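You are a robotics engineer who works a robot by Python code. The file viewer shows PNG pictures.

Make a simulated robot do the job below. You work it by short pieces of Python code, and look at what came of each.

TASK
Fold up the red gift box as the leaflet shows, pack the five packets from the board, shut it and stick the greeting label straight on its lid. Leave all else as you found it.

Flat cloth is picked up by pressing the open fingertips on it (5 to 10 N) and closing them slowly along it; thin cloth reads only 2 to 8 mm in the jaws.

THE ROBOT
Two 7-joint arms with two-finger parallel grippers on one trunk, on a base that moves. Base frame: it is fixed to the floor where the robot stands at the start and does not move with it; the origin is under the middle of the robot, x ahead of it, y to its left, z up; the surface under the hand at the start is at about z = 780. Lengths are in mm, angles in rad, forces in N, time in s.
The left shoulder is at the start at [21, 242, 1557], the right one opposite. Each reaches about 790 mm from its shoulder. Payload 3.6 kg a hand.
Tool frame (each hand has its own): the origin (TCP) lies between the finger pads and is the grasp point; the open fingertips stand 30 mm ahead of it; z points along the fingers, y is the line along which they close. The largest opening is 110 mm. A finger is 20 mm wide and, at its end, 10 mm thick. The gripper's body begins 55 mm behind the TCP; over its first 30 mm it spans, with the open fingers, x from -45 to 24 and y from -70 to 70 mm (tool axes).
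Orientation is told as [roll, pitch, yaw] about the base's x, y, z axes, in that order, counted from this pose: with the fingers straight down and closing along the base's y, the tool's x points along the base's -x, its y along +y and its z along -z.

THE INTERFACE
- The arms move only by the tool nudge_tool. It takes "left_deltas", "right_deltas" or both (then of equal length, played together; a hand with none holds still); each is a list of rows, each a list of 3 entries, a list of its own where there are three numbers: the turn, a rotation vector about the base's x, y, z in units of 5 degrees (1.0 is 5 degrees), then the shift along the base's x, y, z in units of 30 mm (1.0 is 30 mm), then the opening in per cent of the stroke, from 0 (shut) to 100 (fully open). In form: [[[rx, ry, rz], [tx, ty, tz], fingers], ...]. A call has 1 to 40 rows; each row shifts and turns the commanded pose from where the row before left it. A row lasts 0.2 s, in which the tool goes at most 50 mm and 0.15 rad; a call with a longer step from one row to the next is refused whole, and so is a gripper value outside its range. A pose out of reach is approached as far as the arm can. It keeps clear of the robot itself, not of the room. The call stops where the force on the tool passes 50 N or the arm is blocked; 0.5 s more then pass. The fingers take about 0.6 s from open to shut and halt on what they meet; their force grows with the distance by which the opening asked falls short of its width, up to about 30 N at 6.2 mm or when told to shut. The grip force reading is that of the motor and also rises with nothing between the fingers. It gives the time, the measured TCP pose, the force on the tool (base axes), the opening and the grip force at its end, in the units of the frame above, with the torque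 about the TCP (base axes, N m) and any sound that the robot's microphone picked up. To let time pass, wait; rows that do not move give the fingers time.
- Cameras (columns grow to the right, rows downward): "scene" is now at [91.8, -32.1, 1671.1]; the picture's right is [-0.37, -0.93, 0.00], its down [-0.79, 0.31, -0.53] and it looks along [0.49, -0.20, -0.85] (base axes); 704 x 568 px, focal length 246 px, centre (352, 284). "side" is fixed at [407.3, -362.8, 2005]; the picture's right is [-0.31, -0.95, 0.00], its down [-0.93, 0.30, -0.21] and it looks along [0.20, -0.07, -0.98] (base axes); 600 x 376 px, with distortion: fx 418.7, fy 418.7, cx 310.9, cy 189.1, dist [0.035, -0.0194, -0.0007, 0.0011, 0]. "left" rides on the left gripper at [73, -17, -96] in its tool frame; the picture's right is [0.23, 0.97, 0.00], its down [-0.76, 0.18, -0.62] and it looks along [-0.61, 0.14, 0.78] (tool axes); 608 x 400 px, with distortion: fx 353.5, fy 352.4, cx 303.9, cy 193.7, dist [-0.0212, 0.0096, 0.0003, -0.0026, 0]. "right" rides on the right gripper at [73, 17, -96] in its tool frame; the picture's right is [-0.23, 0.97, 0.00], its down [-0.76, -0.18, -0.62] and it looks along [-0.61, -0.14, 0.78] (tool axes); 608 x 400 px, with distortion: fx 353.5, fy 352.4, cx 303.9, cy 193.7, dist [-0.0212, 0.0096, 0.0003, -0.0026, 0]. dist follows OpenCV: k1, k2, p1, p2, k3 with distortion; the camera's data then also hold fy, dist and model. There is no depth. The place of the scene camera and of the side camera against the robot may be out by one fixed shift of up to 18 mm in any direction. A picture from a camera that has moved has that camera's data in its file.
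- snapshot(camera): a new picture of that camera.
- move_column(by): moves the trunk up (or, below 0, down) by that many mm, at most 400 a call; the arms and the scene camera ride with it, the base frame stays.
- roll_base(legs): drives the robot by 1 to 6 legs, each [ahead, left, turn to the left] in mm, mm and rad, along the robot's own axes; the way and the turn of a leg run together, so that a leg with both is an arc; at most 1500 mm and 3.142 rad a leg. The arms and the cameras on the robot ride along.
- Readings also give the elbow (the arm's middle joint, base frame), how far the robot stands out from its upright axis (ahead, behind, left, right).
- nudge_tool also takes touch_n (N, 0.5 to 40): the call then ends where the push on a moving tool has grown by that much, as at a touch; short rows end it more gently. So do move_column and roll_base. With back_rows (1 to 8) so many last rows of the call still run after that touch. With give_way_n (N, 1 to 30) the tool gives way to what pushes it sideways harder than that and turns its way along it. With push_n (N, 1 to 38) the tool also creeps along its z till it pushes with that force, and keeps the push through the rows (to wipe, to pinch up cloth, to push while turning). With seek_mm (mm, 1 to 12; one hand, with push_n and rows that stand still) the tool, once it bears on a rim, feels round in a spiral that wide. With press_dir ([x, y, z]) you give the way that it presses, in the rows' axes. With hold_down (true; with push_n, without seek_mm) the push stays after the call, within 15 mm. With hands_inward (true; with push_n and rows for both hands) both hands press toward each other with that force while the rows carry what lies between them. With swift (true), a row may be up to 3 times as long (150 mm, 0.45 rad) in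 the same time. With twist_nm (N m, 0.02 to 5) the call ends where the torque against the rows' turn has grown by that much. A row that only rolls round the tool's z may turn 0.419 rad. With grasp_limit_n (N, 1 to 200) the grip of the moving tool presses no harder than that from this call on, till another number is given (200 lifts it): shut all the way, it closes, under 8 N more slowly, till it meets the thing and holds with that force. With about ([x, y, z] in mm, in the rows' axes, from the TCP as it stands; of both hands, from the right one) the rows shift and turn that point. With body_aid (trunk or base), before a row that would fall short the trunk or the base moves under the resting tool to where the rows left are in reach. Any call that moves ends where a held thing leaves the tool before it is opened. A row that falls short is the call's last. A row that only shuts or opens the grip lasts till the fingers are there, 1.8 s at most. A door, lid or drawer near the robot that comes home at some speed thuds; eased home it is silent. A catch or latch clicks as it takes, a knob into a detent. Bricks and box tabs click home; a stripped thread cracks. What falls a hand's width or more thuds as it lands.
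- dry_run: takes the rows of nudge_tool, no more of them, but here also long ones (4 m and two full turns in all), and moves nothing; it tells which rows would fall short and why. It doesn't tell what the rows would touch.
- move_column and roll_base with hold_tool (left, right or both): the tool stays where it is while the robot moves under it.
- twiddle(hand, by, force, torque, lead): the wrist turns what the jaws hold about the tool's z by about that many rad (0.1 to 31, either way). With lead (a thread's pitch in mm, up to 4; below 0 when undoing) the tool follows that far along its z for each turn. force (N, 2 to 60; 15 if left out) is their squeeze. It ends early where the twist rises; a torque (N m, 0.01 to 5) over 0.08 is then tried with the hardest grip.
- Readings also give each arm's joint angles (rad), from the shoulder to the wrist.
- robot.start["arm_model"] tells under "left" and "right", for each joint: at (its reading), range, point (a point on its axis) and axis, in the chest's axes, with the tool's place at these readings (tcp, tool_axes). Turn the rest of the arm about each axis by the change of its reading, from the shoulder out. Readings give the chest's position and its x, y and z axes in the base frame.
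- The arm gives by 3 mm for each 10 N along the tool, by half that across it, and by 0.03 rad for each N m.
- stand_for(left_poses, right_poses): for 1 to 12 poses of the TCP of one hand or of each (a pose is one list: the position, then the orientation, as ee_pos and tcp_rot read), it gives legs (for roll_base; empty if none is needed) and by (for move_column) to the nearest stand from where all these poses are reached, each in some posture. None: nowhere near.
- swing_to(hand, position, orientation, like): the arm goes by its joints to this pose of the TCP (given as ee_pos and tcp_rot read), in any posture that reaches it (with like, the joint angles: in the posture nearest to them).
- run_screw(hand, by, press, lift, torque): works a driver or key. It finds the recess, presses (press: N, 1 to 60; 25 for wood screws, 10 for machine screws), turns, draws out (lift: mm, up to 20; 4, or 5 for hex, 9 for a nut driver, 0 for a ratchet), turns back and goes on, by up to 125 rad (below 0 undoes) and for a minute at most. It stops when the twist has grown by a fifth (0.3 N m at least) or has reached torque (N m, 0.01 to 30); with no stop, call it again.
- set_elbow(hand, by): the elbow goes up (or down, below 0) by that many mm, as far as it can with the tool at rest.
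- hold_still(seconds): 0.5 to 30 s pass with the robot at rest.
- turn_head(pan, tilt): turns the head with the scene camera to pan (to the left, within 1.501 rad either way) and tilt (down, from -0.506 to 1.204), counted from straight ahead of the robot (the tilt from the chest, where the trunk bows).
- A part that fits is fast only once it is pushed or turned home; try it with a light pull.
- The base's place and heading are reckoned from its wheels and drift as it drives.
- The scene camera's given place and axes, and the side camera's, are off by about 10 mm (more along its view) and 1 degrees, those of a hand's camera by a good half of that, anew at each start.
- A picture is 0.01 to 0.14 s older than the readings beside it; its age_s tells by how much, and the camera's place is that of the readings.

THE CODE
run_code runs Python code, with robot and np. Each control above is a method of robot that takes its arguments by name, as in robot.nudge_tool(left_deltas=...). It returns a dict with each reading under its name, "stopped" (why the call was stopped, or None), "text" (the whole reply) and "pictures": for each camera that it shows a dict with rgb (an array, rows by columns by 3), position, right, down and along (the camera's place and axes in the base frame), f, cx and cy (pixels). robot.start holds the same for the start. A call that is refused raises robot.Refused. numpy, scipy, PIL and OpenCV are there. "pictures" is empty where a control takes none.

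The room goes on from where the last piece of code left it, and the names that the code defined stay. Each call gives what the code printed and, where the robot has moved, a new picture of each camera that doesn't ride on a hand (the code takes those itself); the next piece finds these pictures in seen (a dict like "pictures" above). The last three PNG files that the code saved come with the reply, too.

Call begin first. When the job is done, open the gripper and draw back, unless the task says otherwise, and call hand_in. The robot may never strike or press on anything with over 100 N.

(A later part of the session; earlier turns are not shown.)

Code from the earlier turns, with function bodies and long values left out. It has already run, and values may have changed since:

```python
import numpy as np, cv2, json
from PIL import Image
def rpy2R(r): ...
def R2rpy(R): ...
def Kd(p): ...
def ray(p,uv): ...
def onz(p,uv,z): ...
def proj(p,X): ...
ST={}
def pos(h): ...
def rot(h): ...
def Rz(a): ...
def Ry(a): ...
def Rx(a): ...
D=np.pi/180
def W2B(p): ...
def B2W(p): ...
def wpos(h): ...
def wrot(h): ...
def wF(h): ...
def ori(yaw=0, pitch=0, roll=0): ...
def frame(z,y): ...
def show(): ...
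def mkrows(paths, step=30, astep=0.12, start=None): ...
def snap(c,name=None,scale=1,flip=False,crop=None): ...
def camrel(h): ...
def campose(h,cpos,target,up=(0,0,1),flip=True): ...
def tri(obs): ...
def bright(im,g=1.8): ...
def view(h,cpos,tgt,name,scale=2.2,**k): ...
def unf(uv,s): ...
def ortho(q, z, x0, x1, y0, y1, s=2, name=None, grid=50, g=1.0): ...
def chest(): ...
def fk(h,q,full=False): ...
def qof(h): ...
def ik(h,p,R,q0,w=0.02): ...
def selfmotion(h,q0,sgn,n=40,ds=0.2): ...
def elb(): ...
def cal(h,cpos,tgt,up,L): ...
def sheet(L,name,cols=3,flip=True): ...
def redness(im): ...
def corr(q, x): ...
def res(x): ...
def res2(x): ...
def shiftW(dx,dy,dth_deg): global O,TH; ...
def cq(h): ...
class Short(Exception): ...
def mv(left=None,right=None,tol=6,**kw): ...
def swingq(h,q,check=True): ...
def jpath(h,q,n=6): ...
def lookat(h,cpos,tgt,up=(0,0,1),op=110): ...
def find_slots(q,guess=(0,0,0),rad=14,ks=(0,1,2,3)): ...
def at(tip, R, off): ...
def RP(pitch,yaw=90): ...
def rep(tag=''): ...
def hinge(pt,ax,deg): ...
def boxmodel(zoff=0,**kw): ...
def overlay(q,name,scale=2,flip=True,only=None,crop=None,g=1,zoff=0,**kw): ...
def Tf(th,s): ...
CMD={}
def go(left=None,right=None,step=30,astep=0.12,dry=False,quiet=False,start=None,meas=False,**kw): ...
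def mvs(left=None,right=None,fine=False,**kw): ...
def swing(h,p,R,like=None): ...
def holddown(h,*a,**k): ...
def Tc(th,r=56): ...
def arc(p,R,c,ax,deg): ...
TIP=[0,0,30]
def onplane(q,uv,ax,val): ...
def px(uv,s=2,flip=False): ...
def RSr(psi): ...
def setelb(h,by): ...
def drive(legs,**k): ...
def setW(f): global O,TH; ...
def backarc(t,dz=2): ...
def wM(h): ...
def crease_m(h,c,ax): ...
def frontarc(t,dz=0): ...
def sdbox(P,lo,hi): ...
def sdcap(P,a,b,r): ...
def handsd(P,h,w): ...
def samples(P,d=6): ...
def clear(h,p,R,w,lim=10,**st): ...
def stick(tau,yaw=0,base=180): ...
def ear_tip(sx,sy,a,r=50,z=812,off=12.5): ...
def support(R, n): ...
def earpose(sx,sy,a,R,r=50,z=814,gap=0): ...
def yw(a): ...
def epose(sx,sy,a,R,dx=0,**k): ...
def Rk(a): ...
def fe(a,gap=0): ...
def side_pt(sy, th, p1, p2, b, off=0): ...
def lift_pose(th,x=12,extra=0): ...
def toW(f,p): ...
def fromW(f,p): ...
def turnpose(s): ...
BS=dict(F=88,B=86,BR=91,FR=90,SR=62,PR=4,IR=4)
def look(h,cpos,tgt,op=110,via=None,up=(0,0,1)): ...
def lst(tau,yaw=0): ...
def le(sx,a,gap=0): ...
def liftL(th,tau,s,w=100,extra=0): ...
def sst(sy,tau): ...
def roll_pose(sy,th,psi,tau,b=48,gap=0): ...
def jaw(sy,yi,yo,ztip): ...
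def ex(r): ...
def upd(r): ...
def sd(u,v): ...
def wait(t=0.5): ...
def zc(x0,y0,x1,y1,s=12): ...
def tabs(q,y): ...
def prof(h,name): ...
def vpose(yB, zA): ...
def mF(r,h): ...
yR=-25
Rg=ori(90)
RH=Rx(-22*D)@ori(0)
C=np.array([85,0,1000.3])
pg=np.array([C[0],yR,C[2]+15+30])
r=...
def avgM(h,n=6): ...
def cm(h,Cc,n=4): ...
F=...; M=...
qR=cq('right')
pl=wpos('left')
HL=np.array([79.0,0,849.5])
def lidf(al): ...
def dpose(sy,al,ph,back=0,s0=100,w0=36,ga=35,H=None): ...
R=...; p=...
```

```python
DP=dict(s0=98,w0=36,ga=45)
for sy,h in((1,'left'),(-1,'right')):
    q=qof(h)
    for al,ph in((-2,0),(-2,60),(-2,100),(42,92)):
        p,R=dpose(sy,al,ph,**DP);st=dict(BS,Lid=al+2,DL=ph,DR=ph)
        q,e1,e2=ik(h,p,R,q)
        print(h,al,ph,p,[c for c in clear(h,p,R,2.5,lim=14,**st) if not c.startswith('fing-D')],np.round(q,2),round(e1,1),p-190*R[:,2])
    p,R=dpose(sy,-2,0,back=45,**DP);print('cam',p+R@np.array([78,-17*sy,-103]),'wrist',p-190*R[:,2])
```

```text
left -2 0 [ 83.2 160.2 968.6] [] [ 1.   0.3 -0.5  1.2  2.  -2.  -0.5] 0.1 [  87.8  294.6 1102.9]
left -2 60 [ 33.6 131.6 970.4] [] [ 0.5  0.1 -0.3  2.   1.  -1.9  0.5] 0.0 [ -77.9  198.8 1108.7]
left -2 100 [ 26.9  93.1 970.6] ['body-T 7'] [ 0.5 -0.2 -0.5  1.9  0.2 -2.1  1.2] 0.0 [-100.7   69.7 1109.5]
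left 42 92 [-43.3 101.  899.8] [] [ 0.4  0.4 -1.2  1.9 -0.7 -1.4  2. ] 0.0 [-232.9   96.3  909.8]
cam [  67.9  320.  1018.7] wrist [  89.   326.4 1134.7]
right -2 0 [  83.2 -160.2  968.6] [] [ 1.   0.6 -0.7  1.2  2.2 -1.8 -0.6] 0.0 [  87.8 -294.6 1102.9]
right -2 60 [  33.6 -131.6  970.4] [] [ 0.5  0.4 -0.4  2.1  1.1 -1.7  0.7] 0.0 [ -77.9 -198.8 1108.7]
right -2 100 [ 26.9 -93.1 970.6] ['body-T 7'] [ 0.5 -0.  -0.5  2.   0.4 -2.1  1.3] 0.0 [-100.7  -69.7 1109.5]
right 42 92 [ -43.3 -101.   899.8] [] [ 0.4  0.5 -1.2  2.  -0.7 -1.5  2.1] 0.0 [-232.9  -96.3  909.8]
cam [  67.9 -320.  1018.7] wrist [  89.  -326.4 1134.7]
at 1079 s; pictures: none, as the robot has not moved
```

```python
def dwp(sy,al,ph,op,up=0,**k):
    p,R=dpose(sy,al,ph,**dict(DP,**k));return (p+lidf(al)[0]*up,R,op)
mvs(right=[(np.array([-40,-110,1050.]),ori(70,-45),30),(np.array([20,-170,1040.]),Rx(30*D)@ori(90,0),36),dwp(-1,-2,0,36,up=52)],
    left=[(np.array([-30,170,1000.]),Rx(-25*D)@ori(-40),30),(np.array([20,175,1035.]),Rx(-35*D)@ori(-90),36),dwp(1,-2,3,36,up=52)],meas=True,quiet=True,fine=True);show();elb()
qL=cq('left');qR=cq('right')
overlay(qL,'a',g=1.2,**BS);overlay(qR,'b',g=1.2,**BS)
```

```text
l [  81.7  159.9 1020.9] rpy [ -3.  -45.1 -85. ] F [ 0.9 -0.7  0.7] M [0.02, 0.02, 0.0] op 35.9 gf 0.1
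r [  85.  -159.9 1019.6] rpy [  2.8 -44.6  88. ] F [ 0.6 -0.1 -0.1] M [-0.04, 0.0, -0.01] op 35.5 gf 0.1
stopped None t 1086.0
left [1.04, 0.4, -0.5, 1.28, 2.09, -2.0, -0.33] [-186.   365.3 1060. ]
right [1.56, 0.75, -1.55, 1.28, 2.62, -1.35, -0.83] [-170. -419. 1186.]
at 1086 s; pictures: scene, side, a.png, b.png
```

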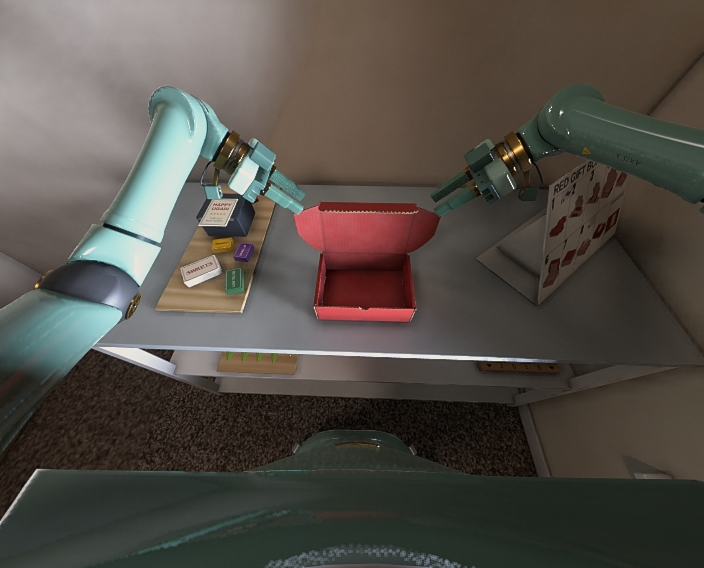

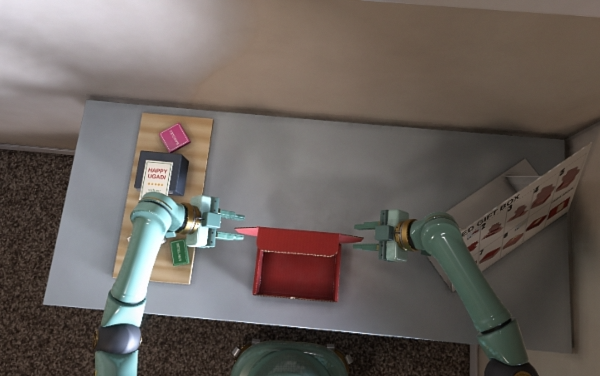

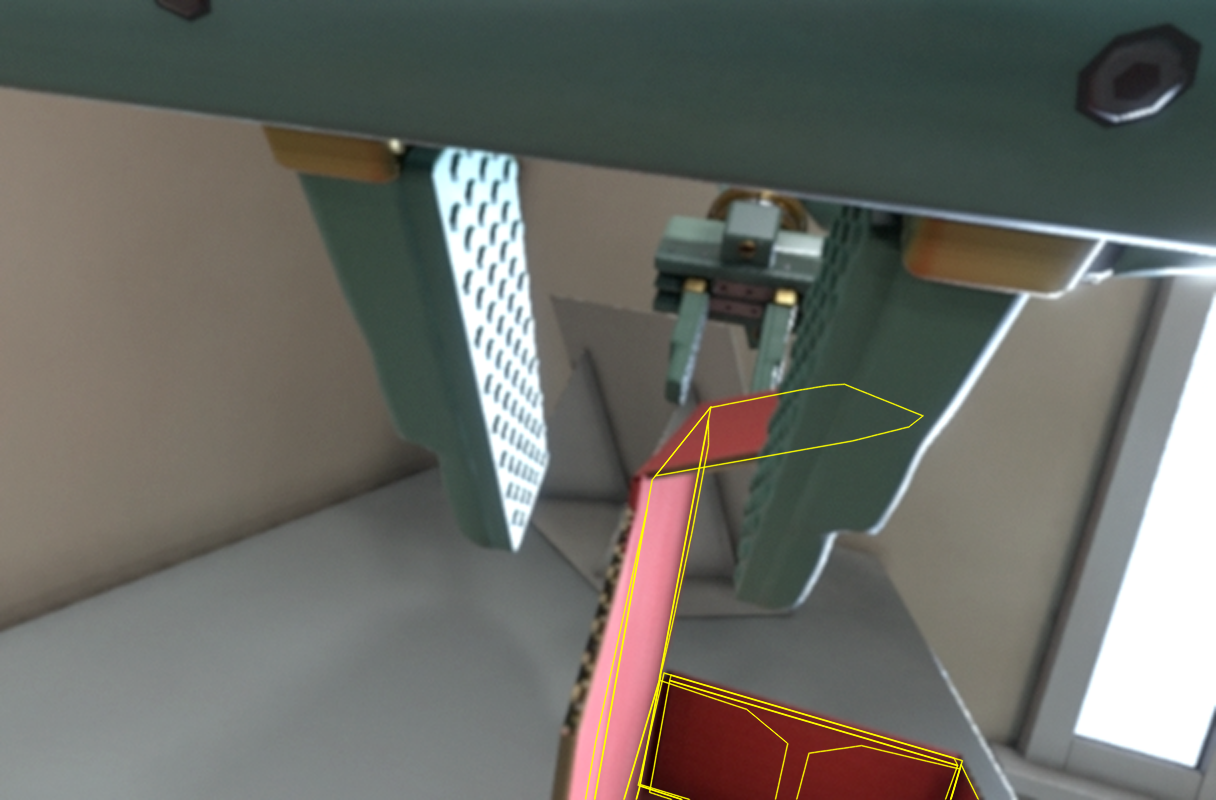

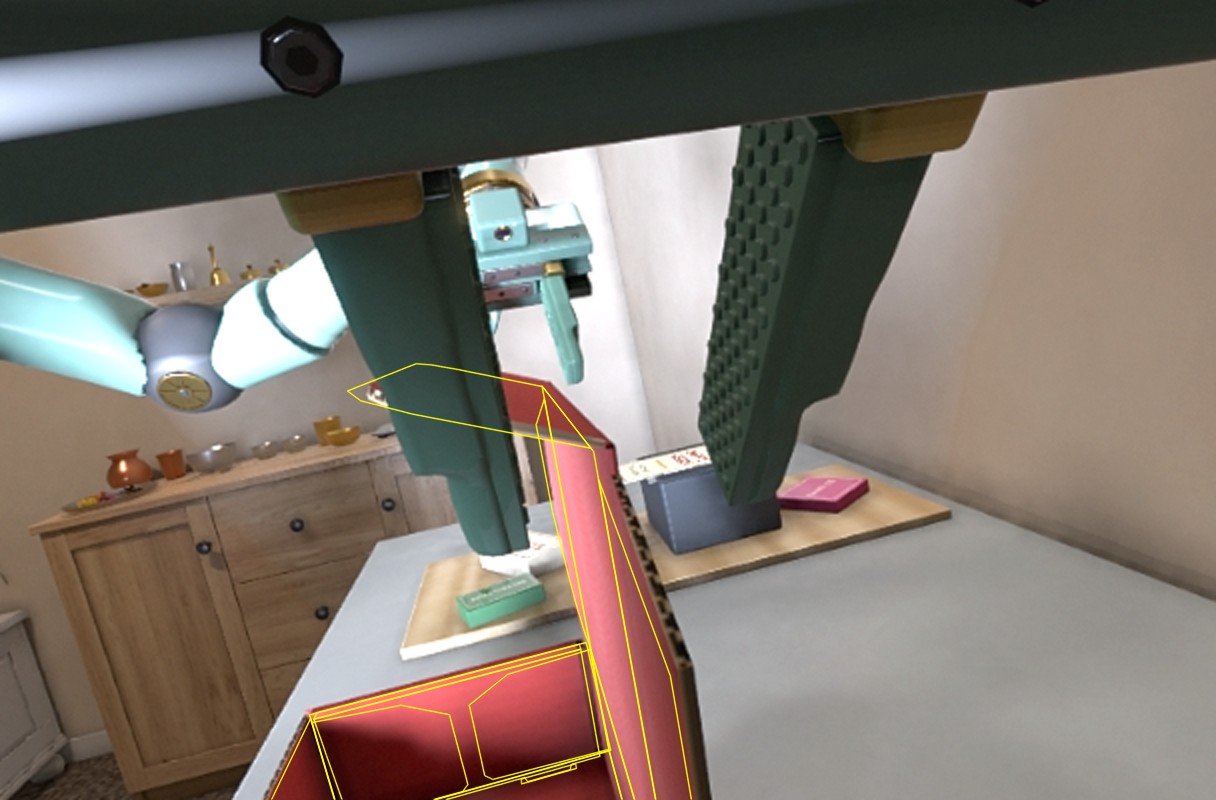

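```python
al0=-3
r=go(left=[dwp(1,al0,3,36)],right=[dwp(-1,al0,0,36)],step=10,touch_n=4,quiet=True);print(ex(r))
mvs(left=[dwp(1,al0,3,36)],right=[dwp(-1,al0,0,36)],meas=True,quiet=True,fine=True);rep()
go(left=[dwp(1,al0,3,0)],right=[dwp(-1,al0,0,0)],quiet=True,grasp_limit_n=14);r=wait(1.2);show()
for a0,a1 in((3,30),(30,60)):
    A=np.linspace(a0,a1,7)[1:]
    mv(left=[dwp(1,al0,a,0) for a in A],right=[dwp(-1,al0,a,0) for a in A],quiet=True);r=wait()
    print(a1,mF(r,'left'),wM('left'),mF(r,'right'),wM('right'),ST['left_opening'],ST['right_opening'])
elb()
qL=cq('left');qR=cq('right');st=dict(BS,DL=60,DR=60,Lid=-1)
overlay(qL,'a',g=1.2,**st);overlay(qR,'b',g=1.2,**st)
```

```text
[]
 L [ 81.4 160.5 968.9] [ 0.7  0.4 -0.4] R [  84.5 -161.6  965.8] [0.2 0.4 0. ] None
l [ 81.3 160.2 969.2] rpy [ -4.4 -44.6 -84.1] F [ 0.5 -0.2  0.5] M [0.0, 0.01, 0.03] op 2.5 gf 16.1
r [  84.8 -159.5  966.7] rpy [  4.3 -45.1  87.1] F [ 0.5 -0.2 -1. ] M [0.0, 0.02, 0.0] op 2.4 gf 13.5
stopped None t 1093.9
30 [-0.2  0.  -1. ] [ 0.1  0.  -0.1] [ 0.5 -0.4  0.4] [0.  0.  0.1] 2.5 2.8
60 [-0.3  0.  -0.7] [ 0.   0.  -0.2] [0.4 0.1 0.4] [ 0.  -0.   0.1] 2.5 2.7
left [0.61, 0.38, -0.52, 1.99, 1.08, -1.72, 0.72] [-270.7  358.2  970.6]
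right [1.54, 0.89, -1.75, 2.05, 1.0, -0.95, 1.24] [-202.1 -448.3 1182.4]
at 1098 s; pictures: scene, side, a.png, b.png
```

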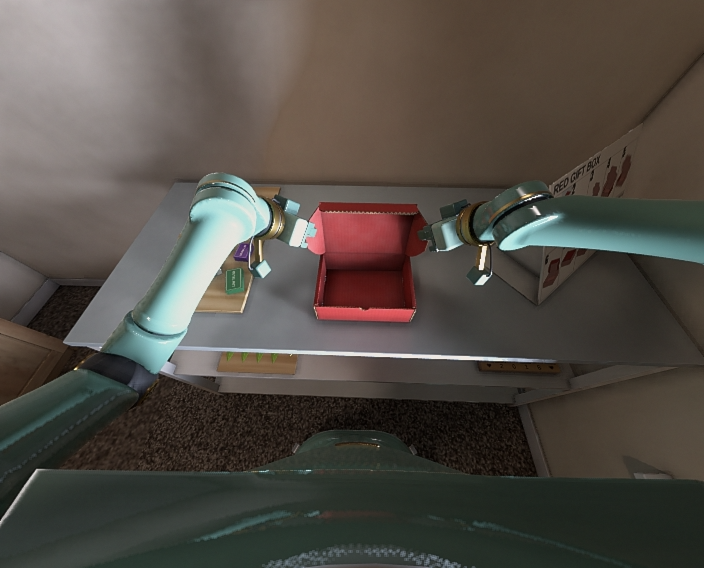

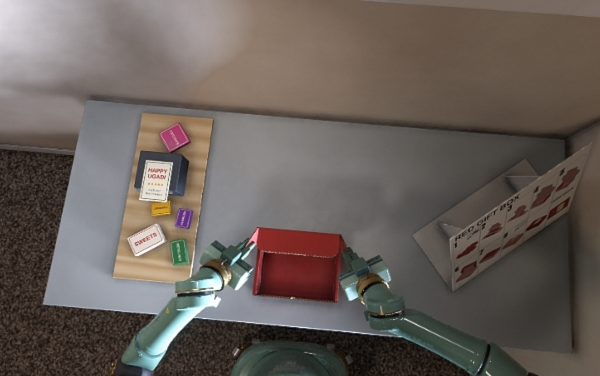

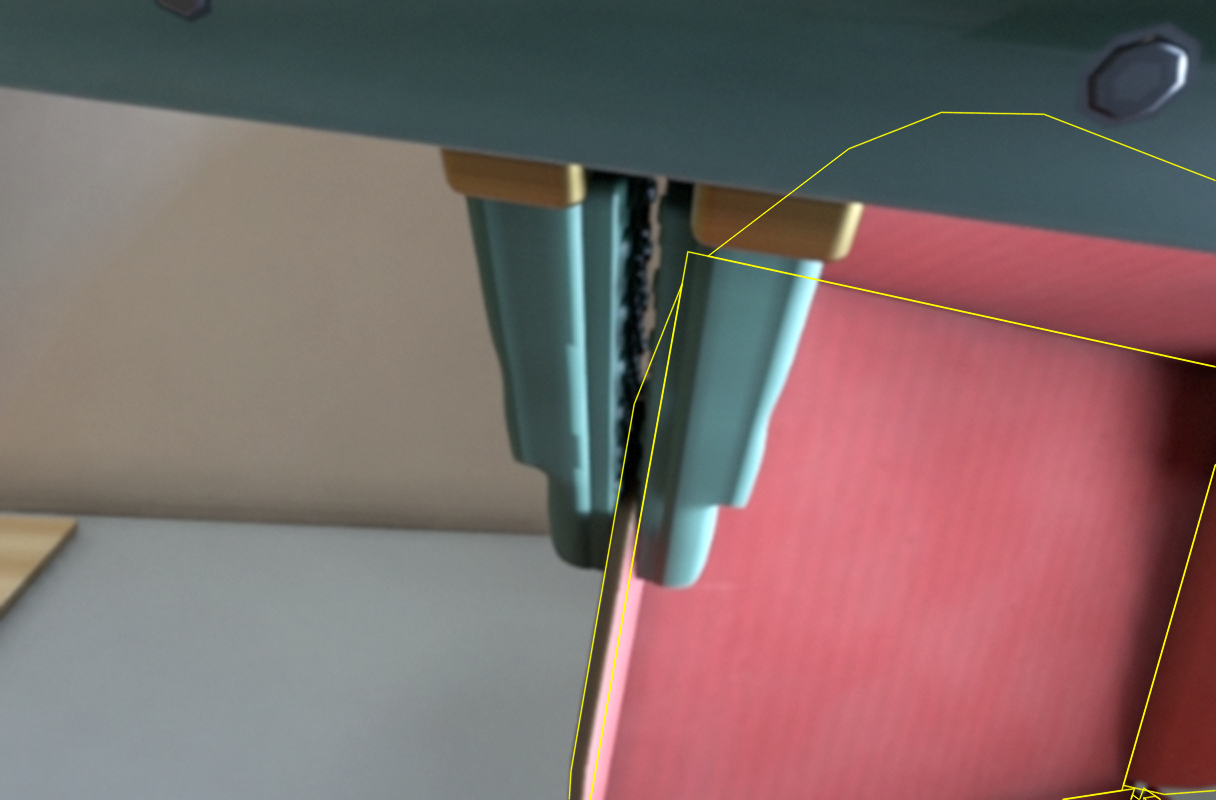

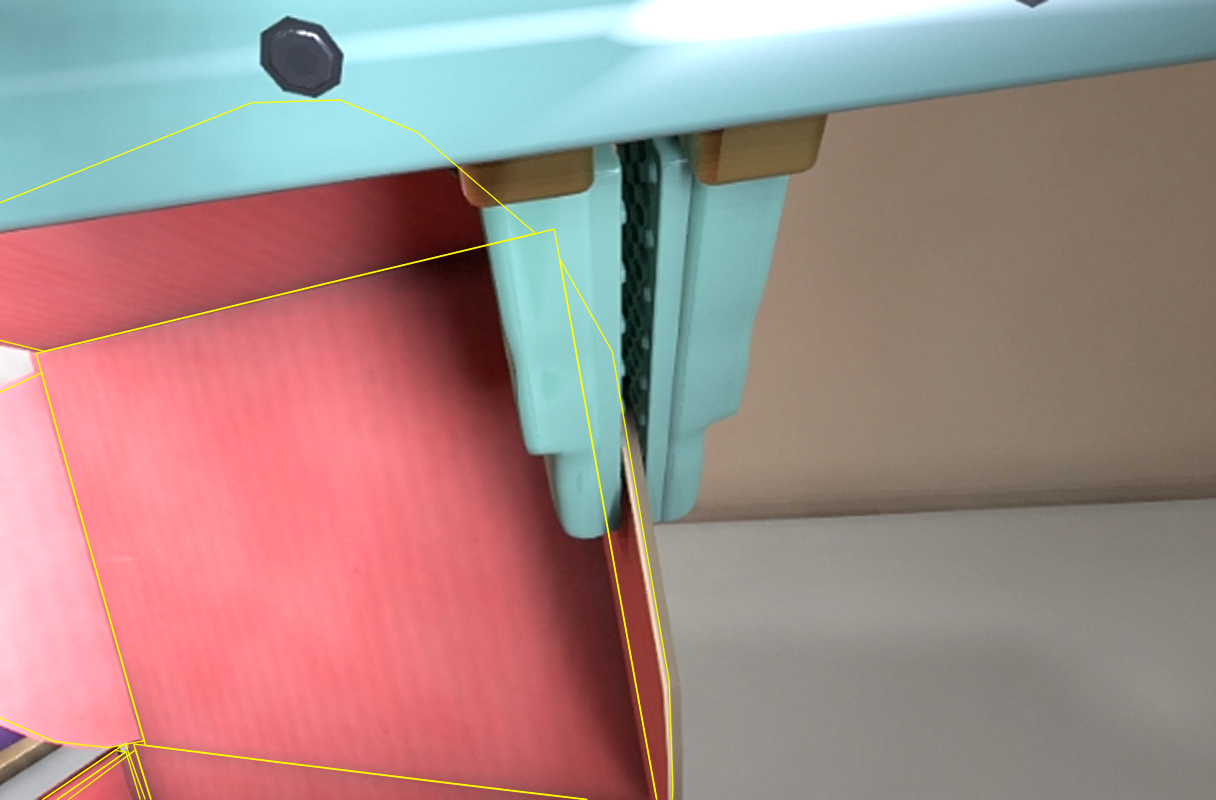

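```python
setelb('left',110);elb();CMD.pop('left',None)
for a0,a1 in((60,80),(80,90),(90,98)):
    A=np.linspace(a0,a1,5)[1:]
    mv(left=[dwp(1,al0,a,0) for a in A],right=[dwp(-1,al0,a,0) for a in A],quiet=True);r=wait()
    print(a1,mF(r,'left'),wM('left'),mF(r,'right'),wM('right'),ST['left_opening'],ST['right_opening'])
elb();qs=cq('scene');Image.fromarray(cv2.resize(qs['rgb'][130:340,230:510],None,fx=4,fy=4,interpolation=cv2.INTER_CUBIC)).save('c.png')
A=np.linspace(98,64,7)[1:]
mv(left=[dwp(1,al0,a,0) for a in A],right=[dwp(-1,al0,a,0) for a in A],quiet=True);r=wait()
go(left=[dwp(1,al0,64,26)],right=[dwp(-1,al0,64,26)],quiet=True,grasp_limit_n=200);wait(1)
qL=cq('left');qR=cq('right');st=dict(BS,DL=64,DR=64,Lid=-1)
overlay(qL,'a',g=1.2,**st);overlay(qR,'b',g=1.2,**st)
```

```text
left [1.04, 0.72, -1.13, 1.99, 1.1, -1.31, 1.01] [-227.1  443.7 1075.6]
right [1.54, 0.89, -1.75, 2.05, 1.0, -0.95, 1.24] [-200.3 -450.3 1178.1]
left [1.04, 0.72, -1.13, 1.99, 1.1, -1.31, 1.01] [-227.1  443.7 1075.6]
right [1.54, 0.89, -1.75, 2.05, 1.0, -0.95, 1.24] [-200.3 -450.3 1178.1]
80 [-0.4 -2.1 -0.5] [-0.   0.  -0.3] [-0.2  1.8  0.4] [0.1 0.  0.2] 2.4 2.6
90 [-0.3 -2.9 -0.1] [-0.1  0.  -0.3] [0.  2.6 0.2] [0.1 0.1 0.2] 2.7 2.6
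98 [-0.5 -2.   0.2] [-0.1  0.1 -0.2] [ 0.   2.3 -0.3] [ 0.  -0.1  0.2] 2.6 2.4
left [1.0, 0.35, -1.15, 1.93, 1.01, -2.16, 2.01] [-191.8  342.6 1037.9]
right [1.49, 0.54, -1.7, 2.01, 1.16, -1.84, 2.3] [-140.1 -360.  1160.9]
at 1109 s; pictures: scene, side, c.png, a.png, b.png
```

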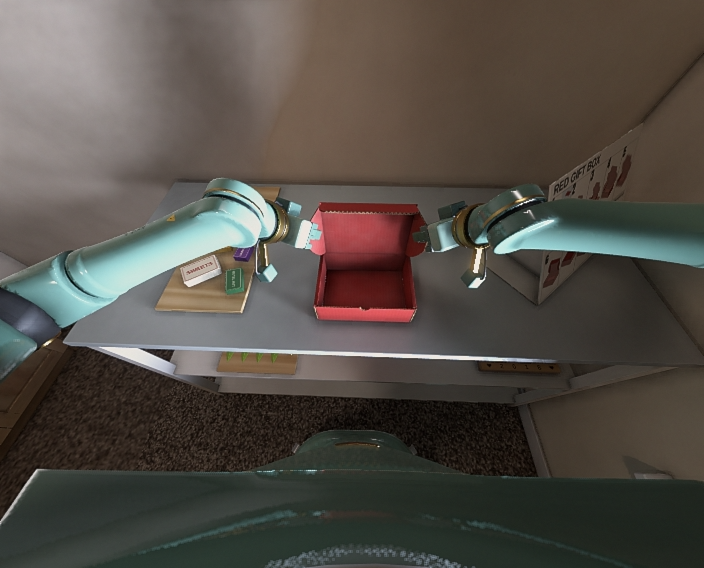

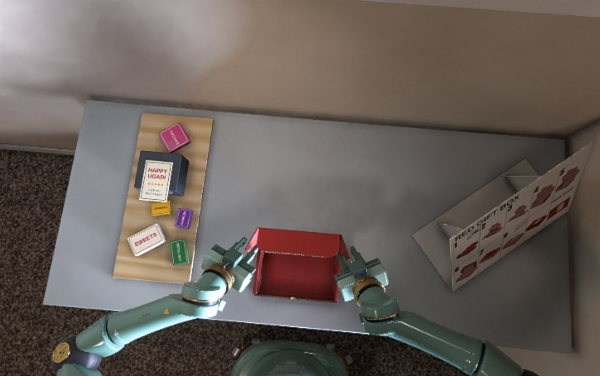

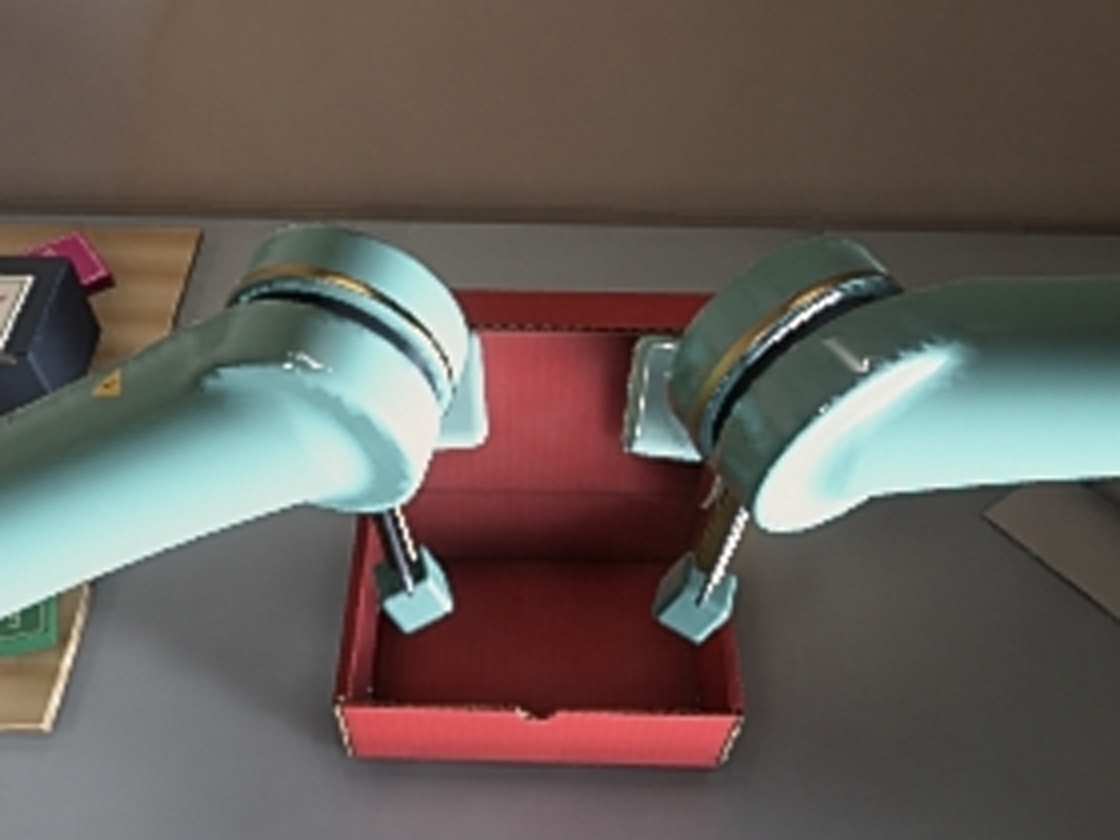

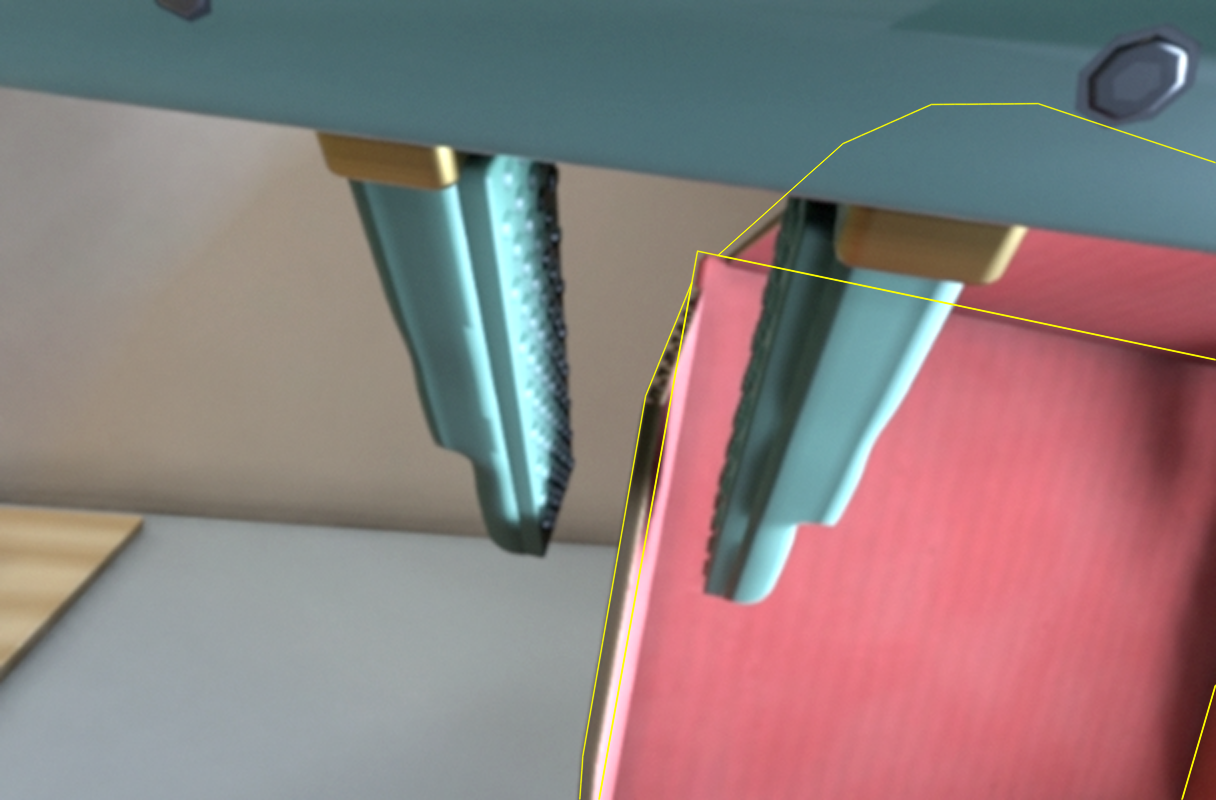

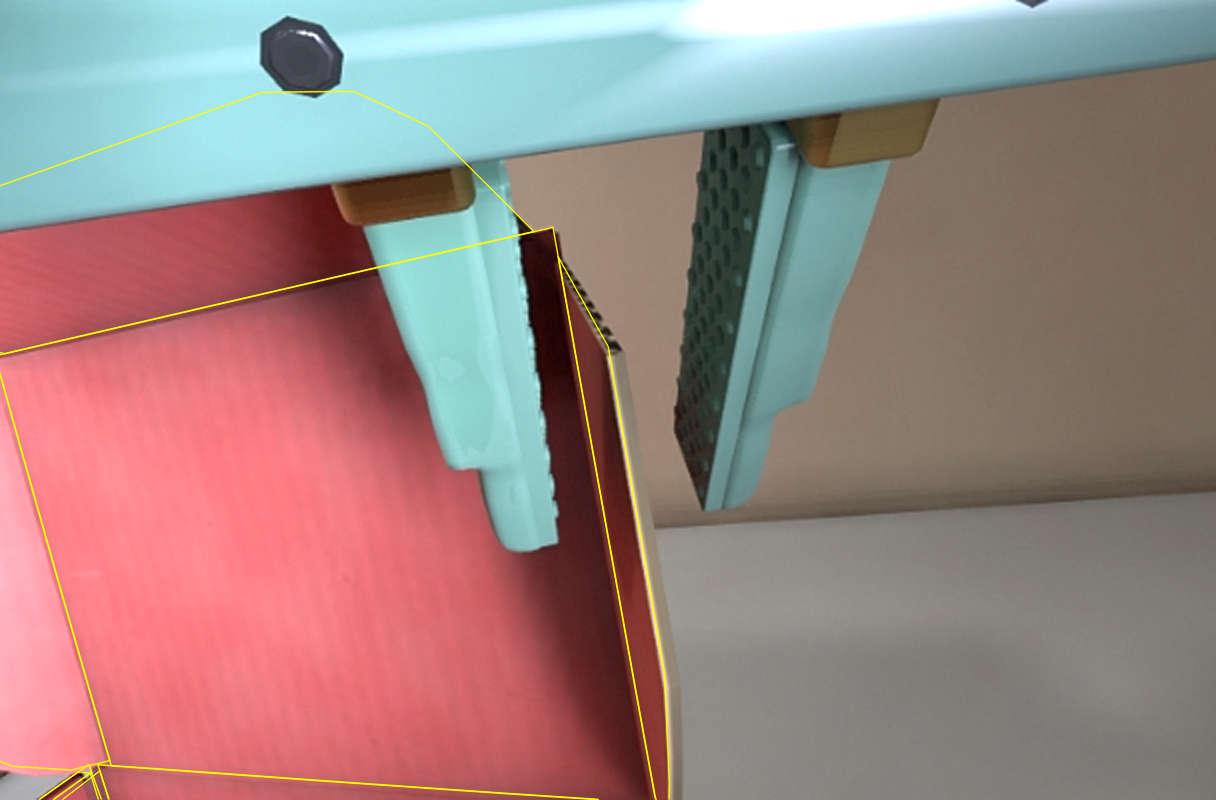

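```python
BS.update(DL=64,DR=64,Lid=-1,T=68)
mvs(left=[dwp(1,al0,64,26,back=60)],right=[dwp(-1,al0,64,26,back=60)],quiet=True)
mvs(left=[(np.array([-20,260,1000.]),ori(-30,-20),110)],right=[(np.array([-70,-200,1010.]),ori(20,-20),0)],quiet=True)
VP=[]
for p,R in((np.array([20,380,920.]),ori(0,12)),(np.array([70,370,985.]),ori(0,5)),(np.array([110,300,960.]),ori(50,5)),(np.array([40,450,930.]),ori(-50,8))):
    mvs(left=[(p,R,110)],quiet=True);VP.append(cq('left'))
elb()
for i,q in enumerate(VP[:3]): overlay(q,'abc'[i],scale=1.6,only=['no'])
```

```text
left [1.26, 0.88, -1.17, 1.22, 1.9, -2.02, 0.07] [-229.2  478.6 1137.8]
right [1.8, 1.08, -1.8, 2.34, 1.63, -1.46, 1.42] [-240.6 -490.8 1228.8]
at 1123 s; pictures: scene, side, a.png, b.png, c.png
```

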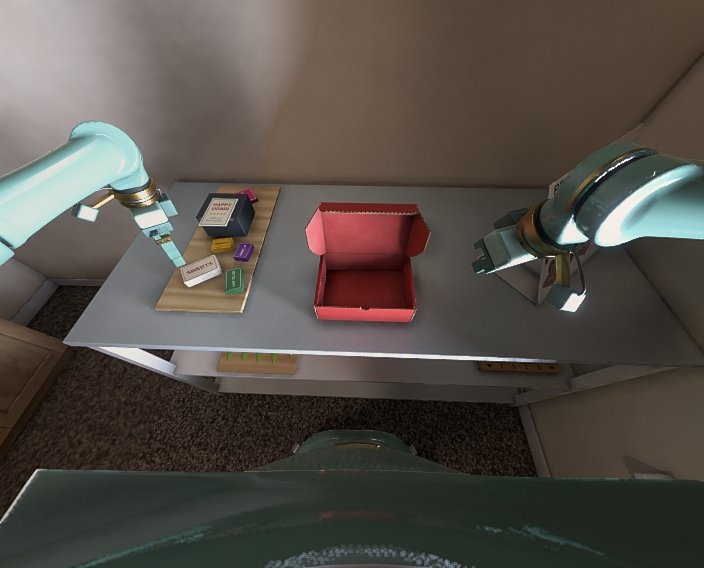

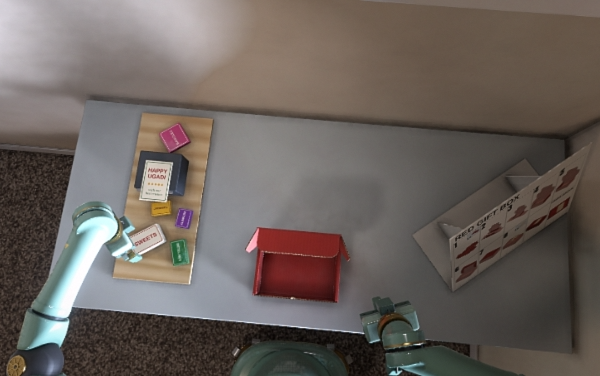

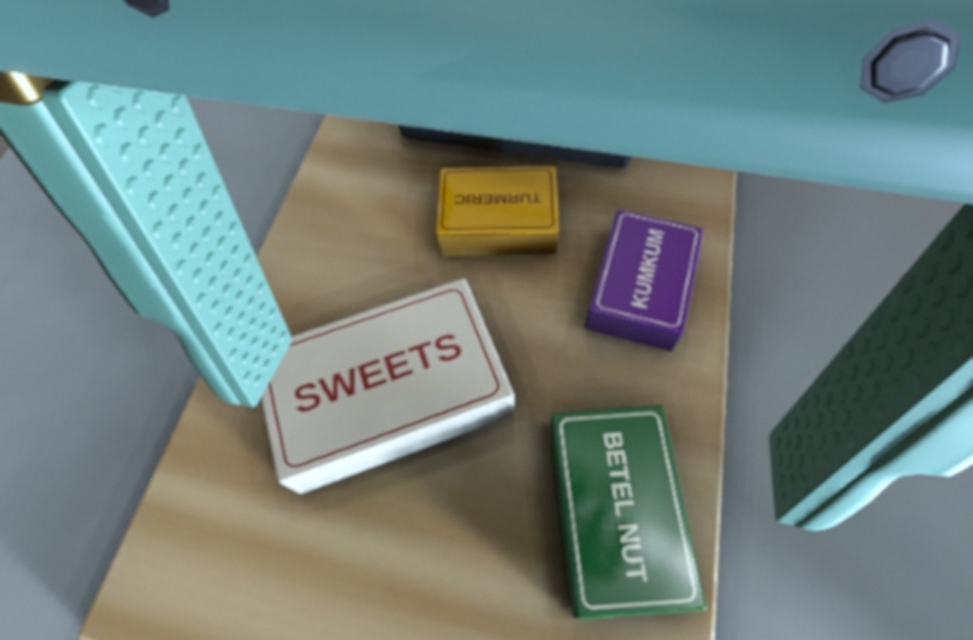

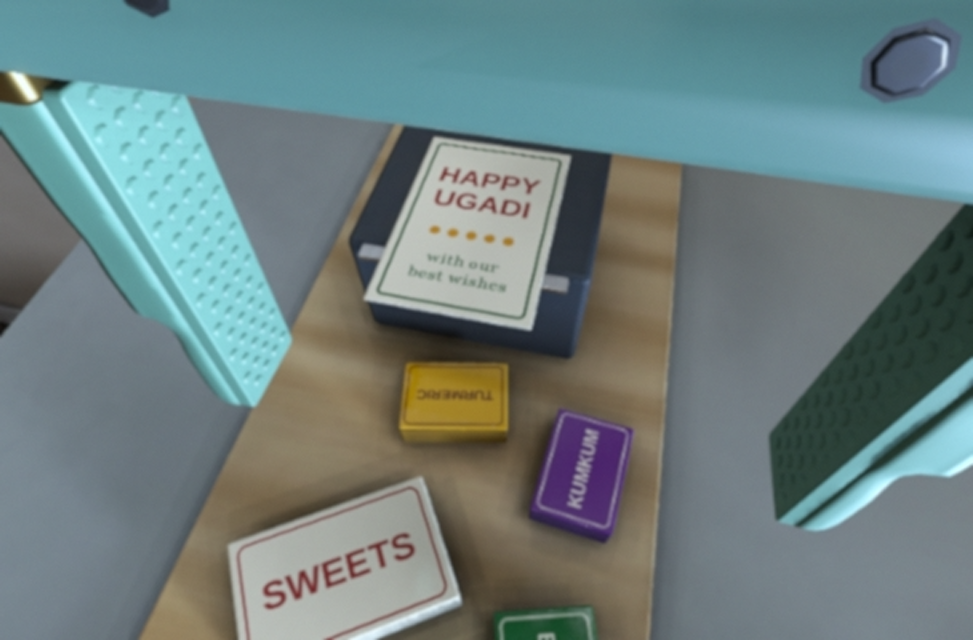

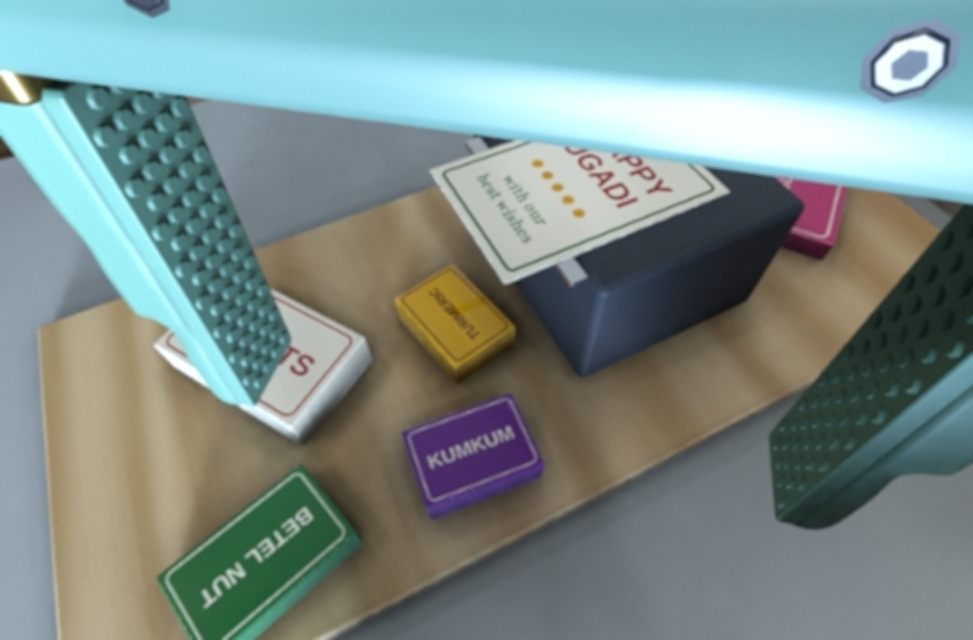

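```python
def T3(obs,s=1.6):
    X,e=tri([(VP[i],px(uv,s,True)) for i,uv in obs]);return B2W(X),max(e)
OBS=dict(
 tur=[[(0,(441,168)),(1,(405,363)),(2,(452,265))],[(0,(556,166)),(1,(508,363)),(2,(517,326))],[(0,(560,230)),(1,(509,427)),(2,(459,368))],[(0,(437,232)),(1,(399,428)),(2,(394,298))]],
 kum=[[(0,(618,210)),(1,(559,409)),(2,(512,394))],[(0,(703,227)),(1,(633,428)),(2,(543,462))],[(0,(680,337)),(1,(611,533)),(2,(429,508))],[(0,(588,312)),(1,(532,508)),(2,(402,430))]],
 swe=[[(0,(466,279)),(1,(422,476)),(2,(366,338))],[(0,(514,393)),(1,(461,595)),(2,(286,428))],[(0,(279,477)),(2,(154,343))]],
 bet=[[(0,(553,413)),(1,(495,612)),(2,(302,465))],[(0,(664,405)),(1,(593,606)),(2,(359,535))],[(0,(574,618)),(2,(157,578))]],
 lab=[[(1,(532,330)),(2,(505,285))],[(1,(363,299)),(2,(429,170))],[(1,(572,154)),(2,(731,190))]],
 blk=[[(1,(573,357)),(2,(583,375))],[(1,(589,283)),(2,(603,292))]])
for k,v in OBS.items():
    for o in v: print(k,*T3(o))
overlay(VP[3],'a',scale=1.6,only=['no'])
```

```text
tur [153.  442.8 807.4] 0.9880041812707605
tur [164.3 389.7 807.9] 1.5272271647797302
tur [128.4 381.8 807.4] 1.3152384259062582
tur [115.8 434.6 809.2] 1.1659287947661208
kum [144.7 358.7 805.9] 1.2755764792801647
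kum [140.2 322.1 808.8] 1.4993128129122244
kum [ 88.2 327.1 804.7] 2.176315919266372
kum [ 91.3 364.1 806.7] 1.998809673368685
swe [ 93.9 416.1 811.1] 1.6177512237306138
swe [ 46.7 385.5 815.7] 1.7119292494099323
swe [ -0.9 460.5 814.2] 0.509352743866753
bet [ 45.7 370.8 804.6] 1.1219665690033227
bet [ 57.6 330.8 803.8] 1.3648773179515774
bet [-21.9 352.4 803. ] 0.52672467268138
lab [150.  376.9 866.1] 0.051996742734734556
lab [150.3 453.7 866.5] 0.011115457444594861
lab [262.9 376.1 868.7] 0.2040140557191962
blk [183.8 356.6 795.5] 0.40720545351439047
blk [182.9 356.5 864. ] 0.6633654539118556
at 1123 s; pictures: a.png
```

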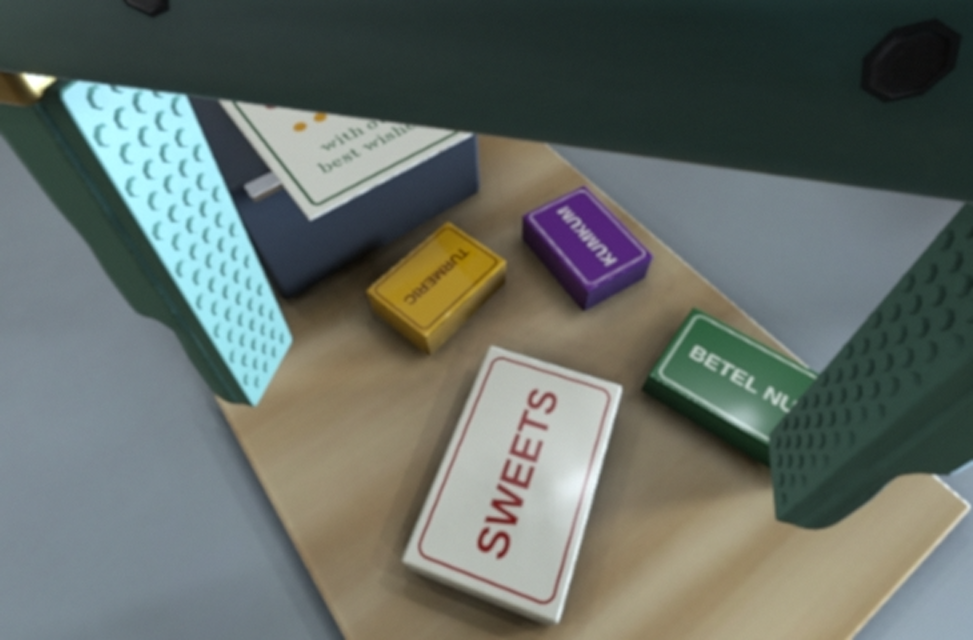

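```python
print(T3([(0,(442,255)),(1,(404,442)),(3,(430,354))]),T3([(0,(585,326)),(3,(586,310))]),T3([(0,(671,350)),(1,(604,543)),(2,(433,519))]))
print('tops',T3([(0,(437,232)),(1,(399,428)),(2,(394,298)),(3,(421,334))]),T3([(0,(588,312)),(1,(532,508)),(2,(402,430)),(3,(586,288))]),T3([(0,(466,279)),(1,(422,476)),(2,(366,338)),(3,(492,346))]),T3([(0,(553,413)),(1,(495,612)),(2,(302,465)),(3,(648,375))]))
PK=dict(bet=dict(c=(17.9,341.6),yaw=15.5,w=42,l=70,top=804,off=0,pitch=-12,to=(-32,62)),
 kum=dict(c=(116.1,343),yaw=-5.6,w=37,l=53,top=807,off=0,pitch=-12,to=(-38,-66)),
 swe=dict(c=(46.5,438.3),yaw=32.4,w=89,l=56,top=813.5,off=-12,pitch=-18,to=(36,40)),
 tur=dict(c=(140.4,412.2),yaw=12,w=54,l=37.5,top=808,off=-4,pitch=-20,to=(-38,-4)))
for k,d in PK.items():
    R=ori(0,d['pitch']);tip=np.array([d['to'][0]+d['off'],d['to'][1],789.]);p=at(tip,R,TIP)
    print(k,clear('left',p,R,d['w']+7,lim=12,**BS),clear('left',p+[0,0,40],R,d['w'],lim=12,**BS),clear('left',p+[-10,0,90],R,d['w'],lim=12,**BS))
```

```text
(array([115.9, 434.3, 790.3]), np.float64(0.9550693572530252)) (array([ 89.4, 363.4, 793.1]), np.float64(0.28691034197927234)) (array([ 88.2, 327.2, 789.5]), np.float64(1.2939417543965113))
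tops (array([116.3, 435.1, 808.5]), np.float64(1.3691088109229408)) (array([ 91.2, 363.9, 807.9]), np.float64(2.3819285400948687)) (array([ 93.5, 415.9, 811.2]), np.float64(1.3174304846853586)) (array([ 45.5, 370.8, 804.5]), np.float64(1.1203635450753813))
bet ['fing-floor 5', 'fing-FL 4', 'fing-SL 8', 'fing-PL 1', 'fing-IL 1'] ['fing-FL 9', 'fing-SL 11', 'fing-PL 5', 'fing-IL 5'] []
kum ['fing-floor 4', 'fing-FR 4', 'fing-SR 6', 'fing-PR -0', 'fing-IR -0'] ['fing-FR 8', 'fing-SR 10', 'fing-PR 3', 'fing-IR 3'] []
swe ['fing-floor 4', 'fing-FL 4', 'fing-BL 2', 'fing-SL 6', 'body-SL 10', 'fing-PL -0', 'body-PL 10', 'fing-IL -0', 'body-IL 10'] ['fing-BL 10', 'fing-SL 10', 'fing-PL 3', 'fing-IL 3'] []
tur ['fing-floor 3', 'fing-F 1'] [] []
at 1123 s; pictures: none, as the robot has not moved
```

```python
PK=dict(swe=dict(c=(46.5,438.3),yaw=-57.6,w=56,l=89,top=813,off=-10,pitch=-16,to=(22,51)),
 tur=dict(c=(140.4,412.2),yaw=12,w=54,l=37.5,top=808,off=-2,pitch=-10,to=(-46,52)),
 kum=dict(c=(116.1,343),yaw=-5.6,w=37,l=53,top=807,off=0,pitch=-10,to=(-38,-62)),
 bet=dict(c=(17.9,341.6),yaw=15.5,w=42,l=70,top=804,off=0,pitch=-10,to=(-33,-9)))
def ppose(d,c,yaw,z):
    R=ori(yaw,d['pitch']);tip=np.array([c[0],c[1],z])+Rz(yaw*D)@np.array([d['off'],0,0]);return at(tip,R,TIP),R
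def zt(d): return 790+2.5+10*np.sin(-d['pitch']*D)
def drawpk(q,d,name):
    im=cv2.resize(q['rgb'],None,fx=1.5,fy=1.5,interpolation=cv2.INTER_CUBIC)
    P=[W2B(np.array([*d['c'],d['top']])+Rz(d['yaw']*D)@np.array([a*d['l']/2,b*d['w']/2,0])) for a,b in((1,1),(1,-1),(-1,-1),(-1,1))]
    cv2.polylines(im,[np.int32(((proj(q,np.array(P))+.5)*1.5-.5)*8)],True,(0,255,255),1,cv2.LINE_AA,3)
    Image.fromarray(np.ascontiguousarray(im[::-1,::-1])).save(name+'.png')
def hover(k,via=[]):
    d=PK[k];p,R=ppose(d,d['c'],d['yaw'],zt(d));w=min(d['w']+26,110)
    mvs(left=via+[(p+[0,0,90],R,w),(p+[0,0,32],R,w)],quiet=True,meas=True,fine=True);drawpk(cq('left'),d,'a')
def pick(k,lim=12):
    d=PK[k];p,R=ppose(d,d['c'],d['yaw'],zt(d));w=min(d['w']+26,110)
    r=go(left=[(p,R,w)],step=6,touch_n=4,quiet=True);wait()
    if r['stopped']: raise Short(r['stopped'])
    mv(left=[(p,R,w)],meas=True,quiet=True)
    go(left=[(p,R,0)],quiet=True,grasp_limit_n=lim);wait(1.2);d['wm']=ST['left_opening'];d['dz']=wpos('left')[2]-p[2]
    print(k,'held',ST['left_opening'],ST['left_grip_force'],wpos('left')-p,wF('left'))
    mv(left=[(p+[0,0,15],R,0)],step=6,quiet=True);r=wait(1);print('lifted',ST['left_opening'],mF(r,'left'))
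    drawpk(cq('left'),d,'b')
for k,d in PK.items():
    p,R=ppose(d,d['to'],0,zt(d)-7);print(k,clear('left',p,R,d['w']+6,lim=10,**BS),clear('left',p+[0,0,90],R,d['w'],lim=15,**BS))
hover('swe');pick('swe')
```

```text
swe ['fing-floor 2', 'fing-FL 8', 'fing-BL 8', 'fing-PL 6', 'fing-IL 6'] ['body-T 15']
tur ['fing-floor 3', 'fing-F 6', 'fing-FL 9', 'fing-PL 6', 'fing-IL 6'] []
kum ['fing-floor 3', 'fing-FR 8', 'fing-PR 4', 'fing-IR 4'] []
bet ['fing-floor 3'] []
swe held 55.7 11.4 [ 1.2 -0.7  1.6] [-0.3 -0.9  0. ]
lifted 55.7 [ 0.  -0.1 -0.8]
at 1134 s; pictures: scene, side, a.png, b.png
```

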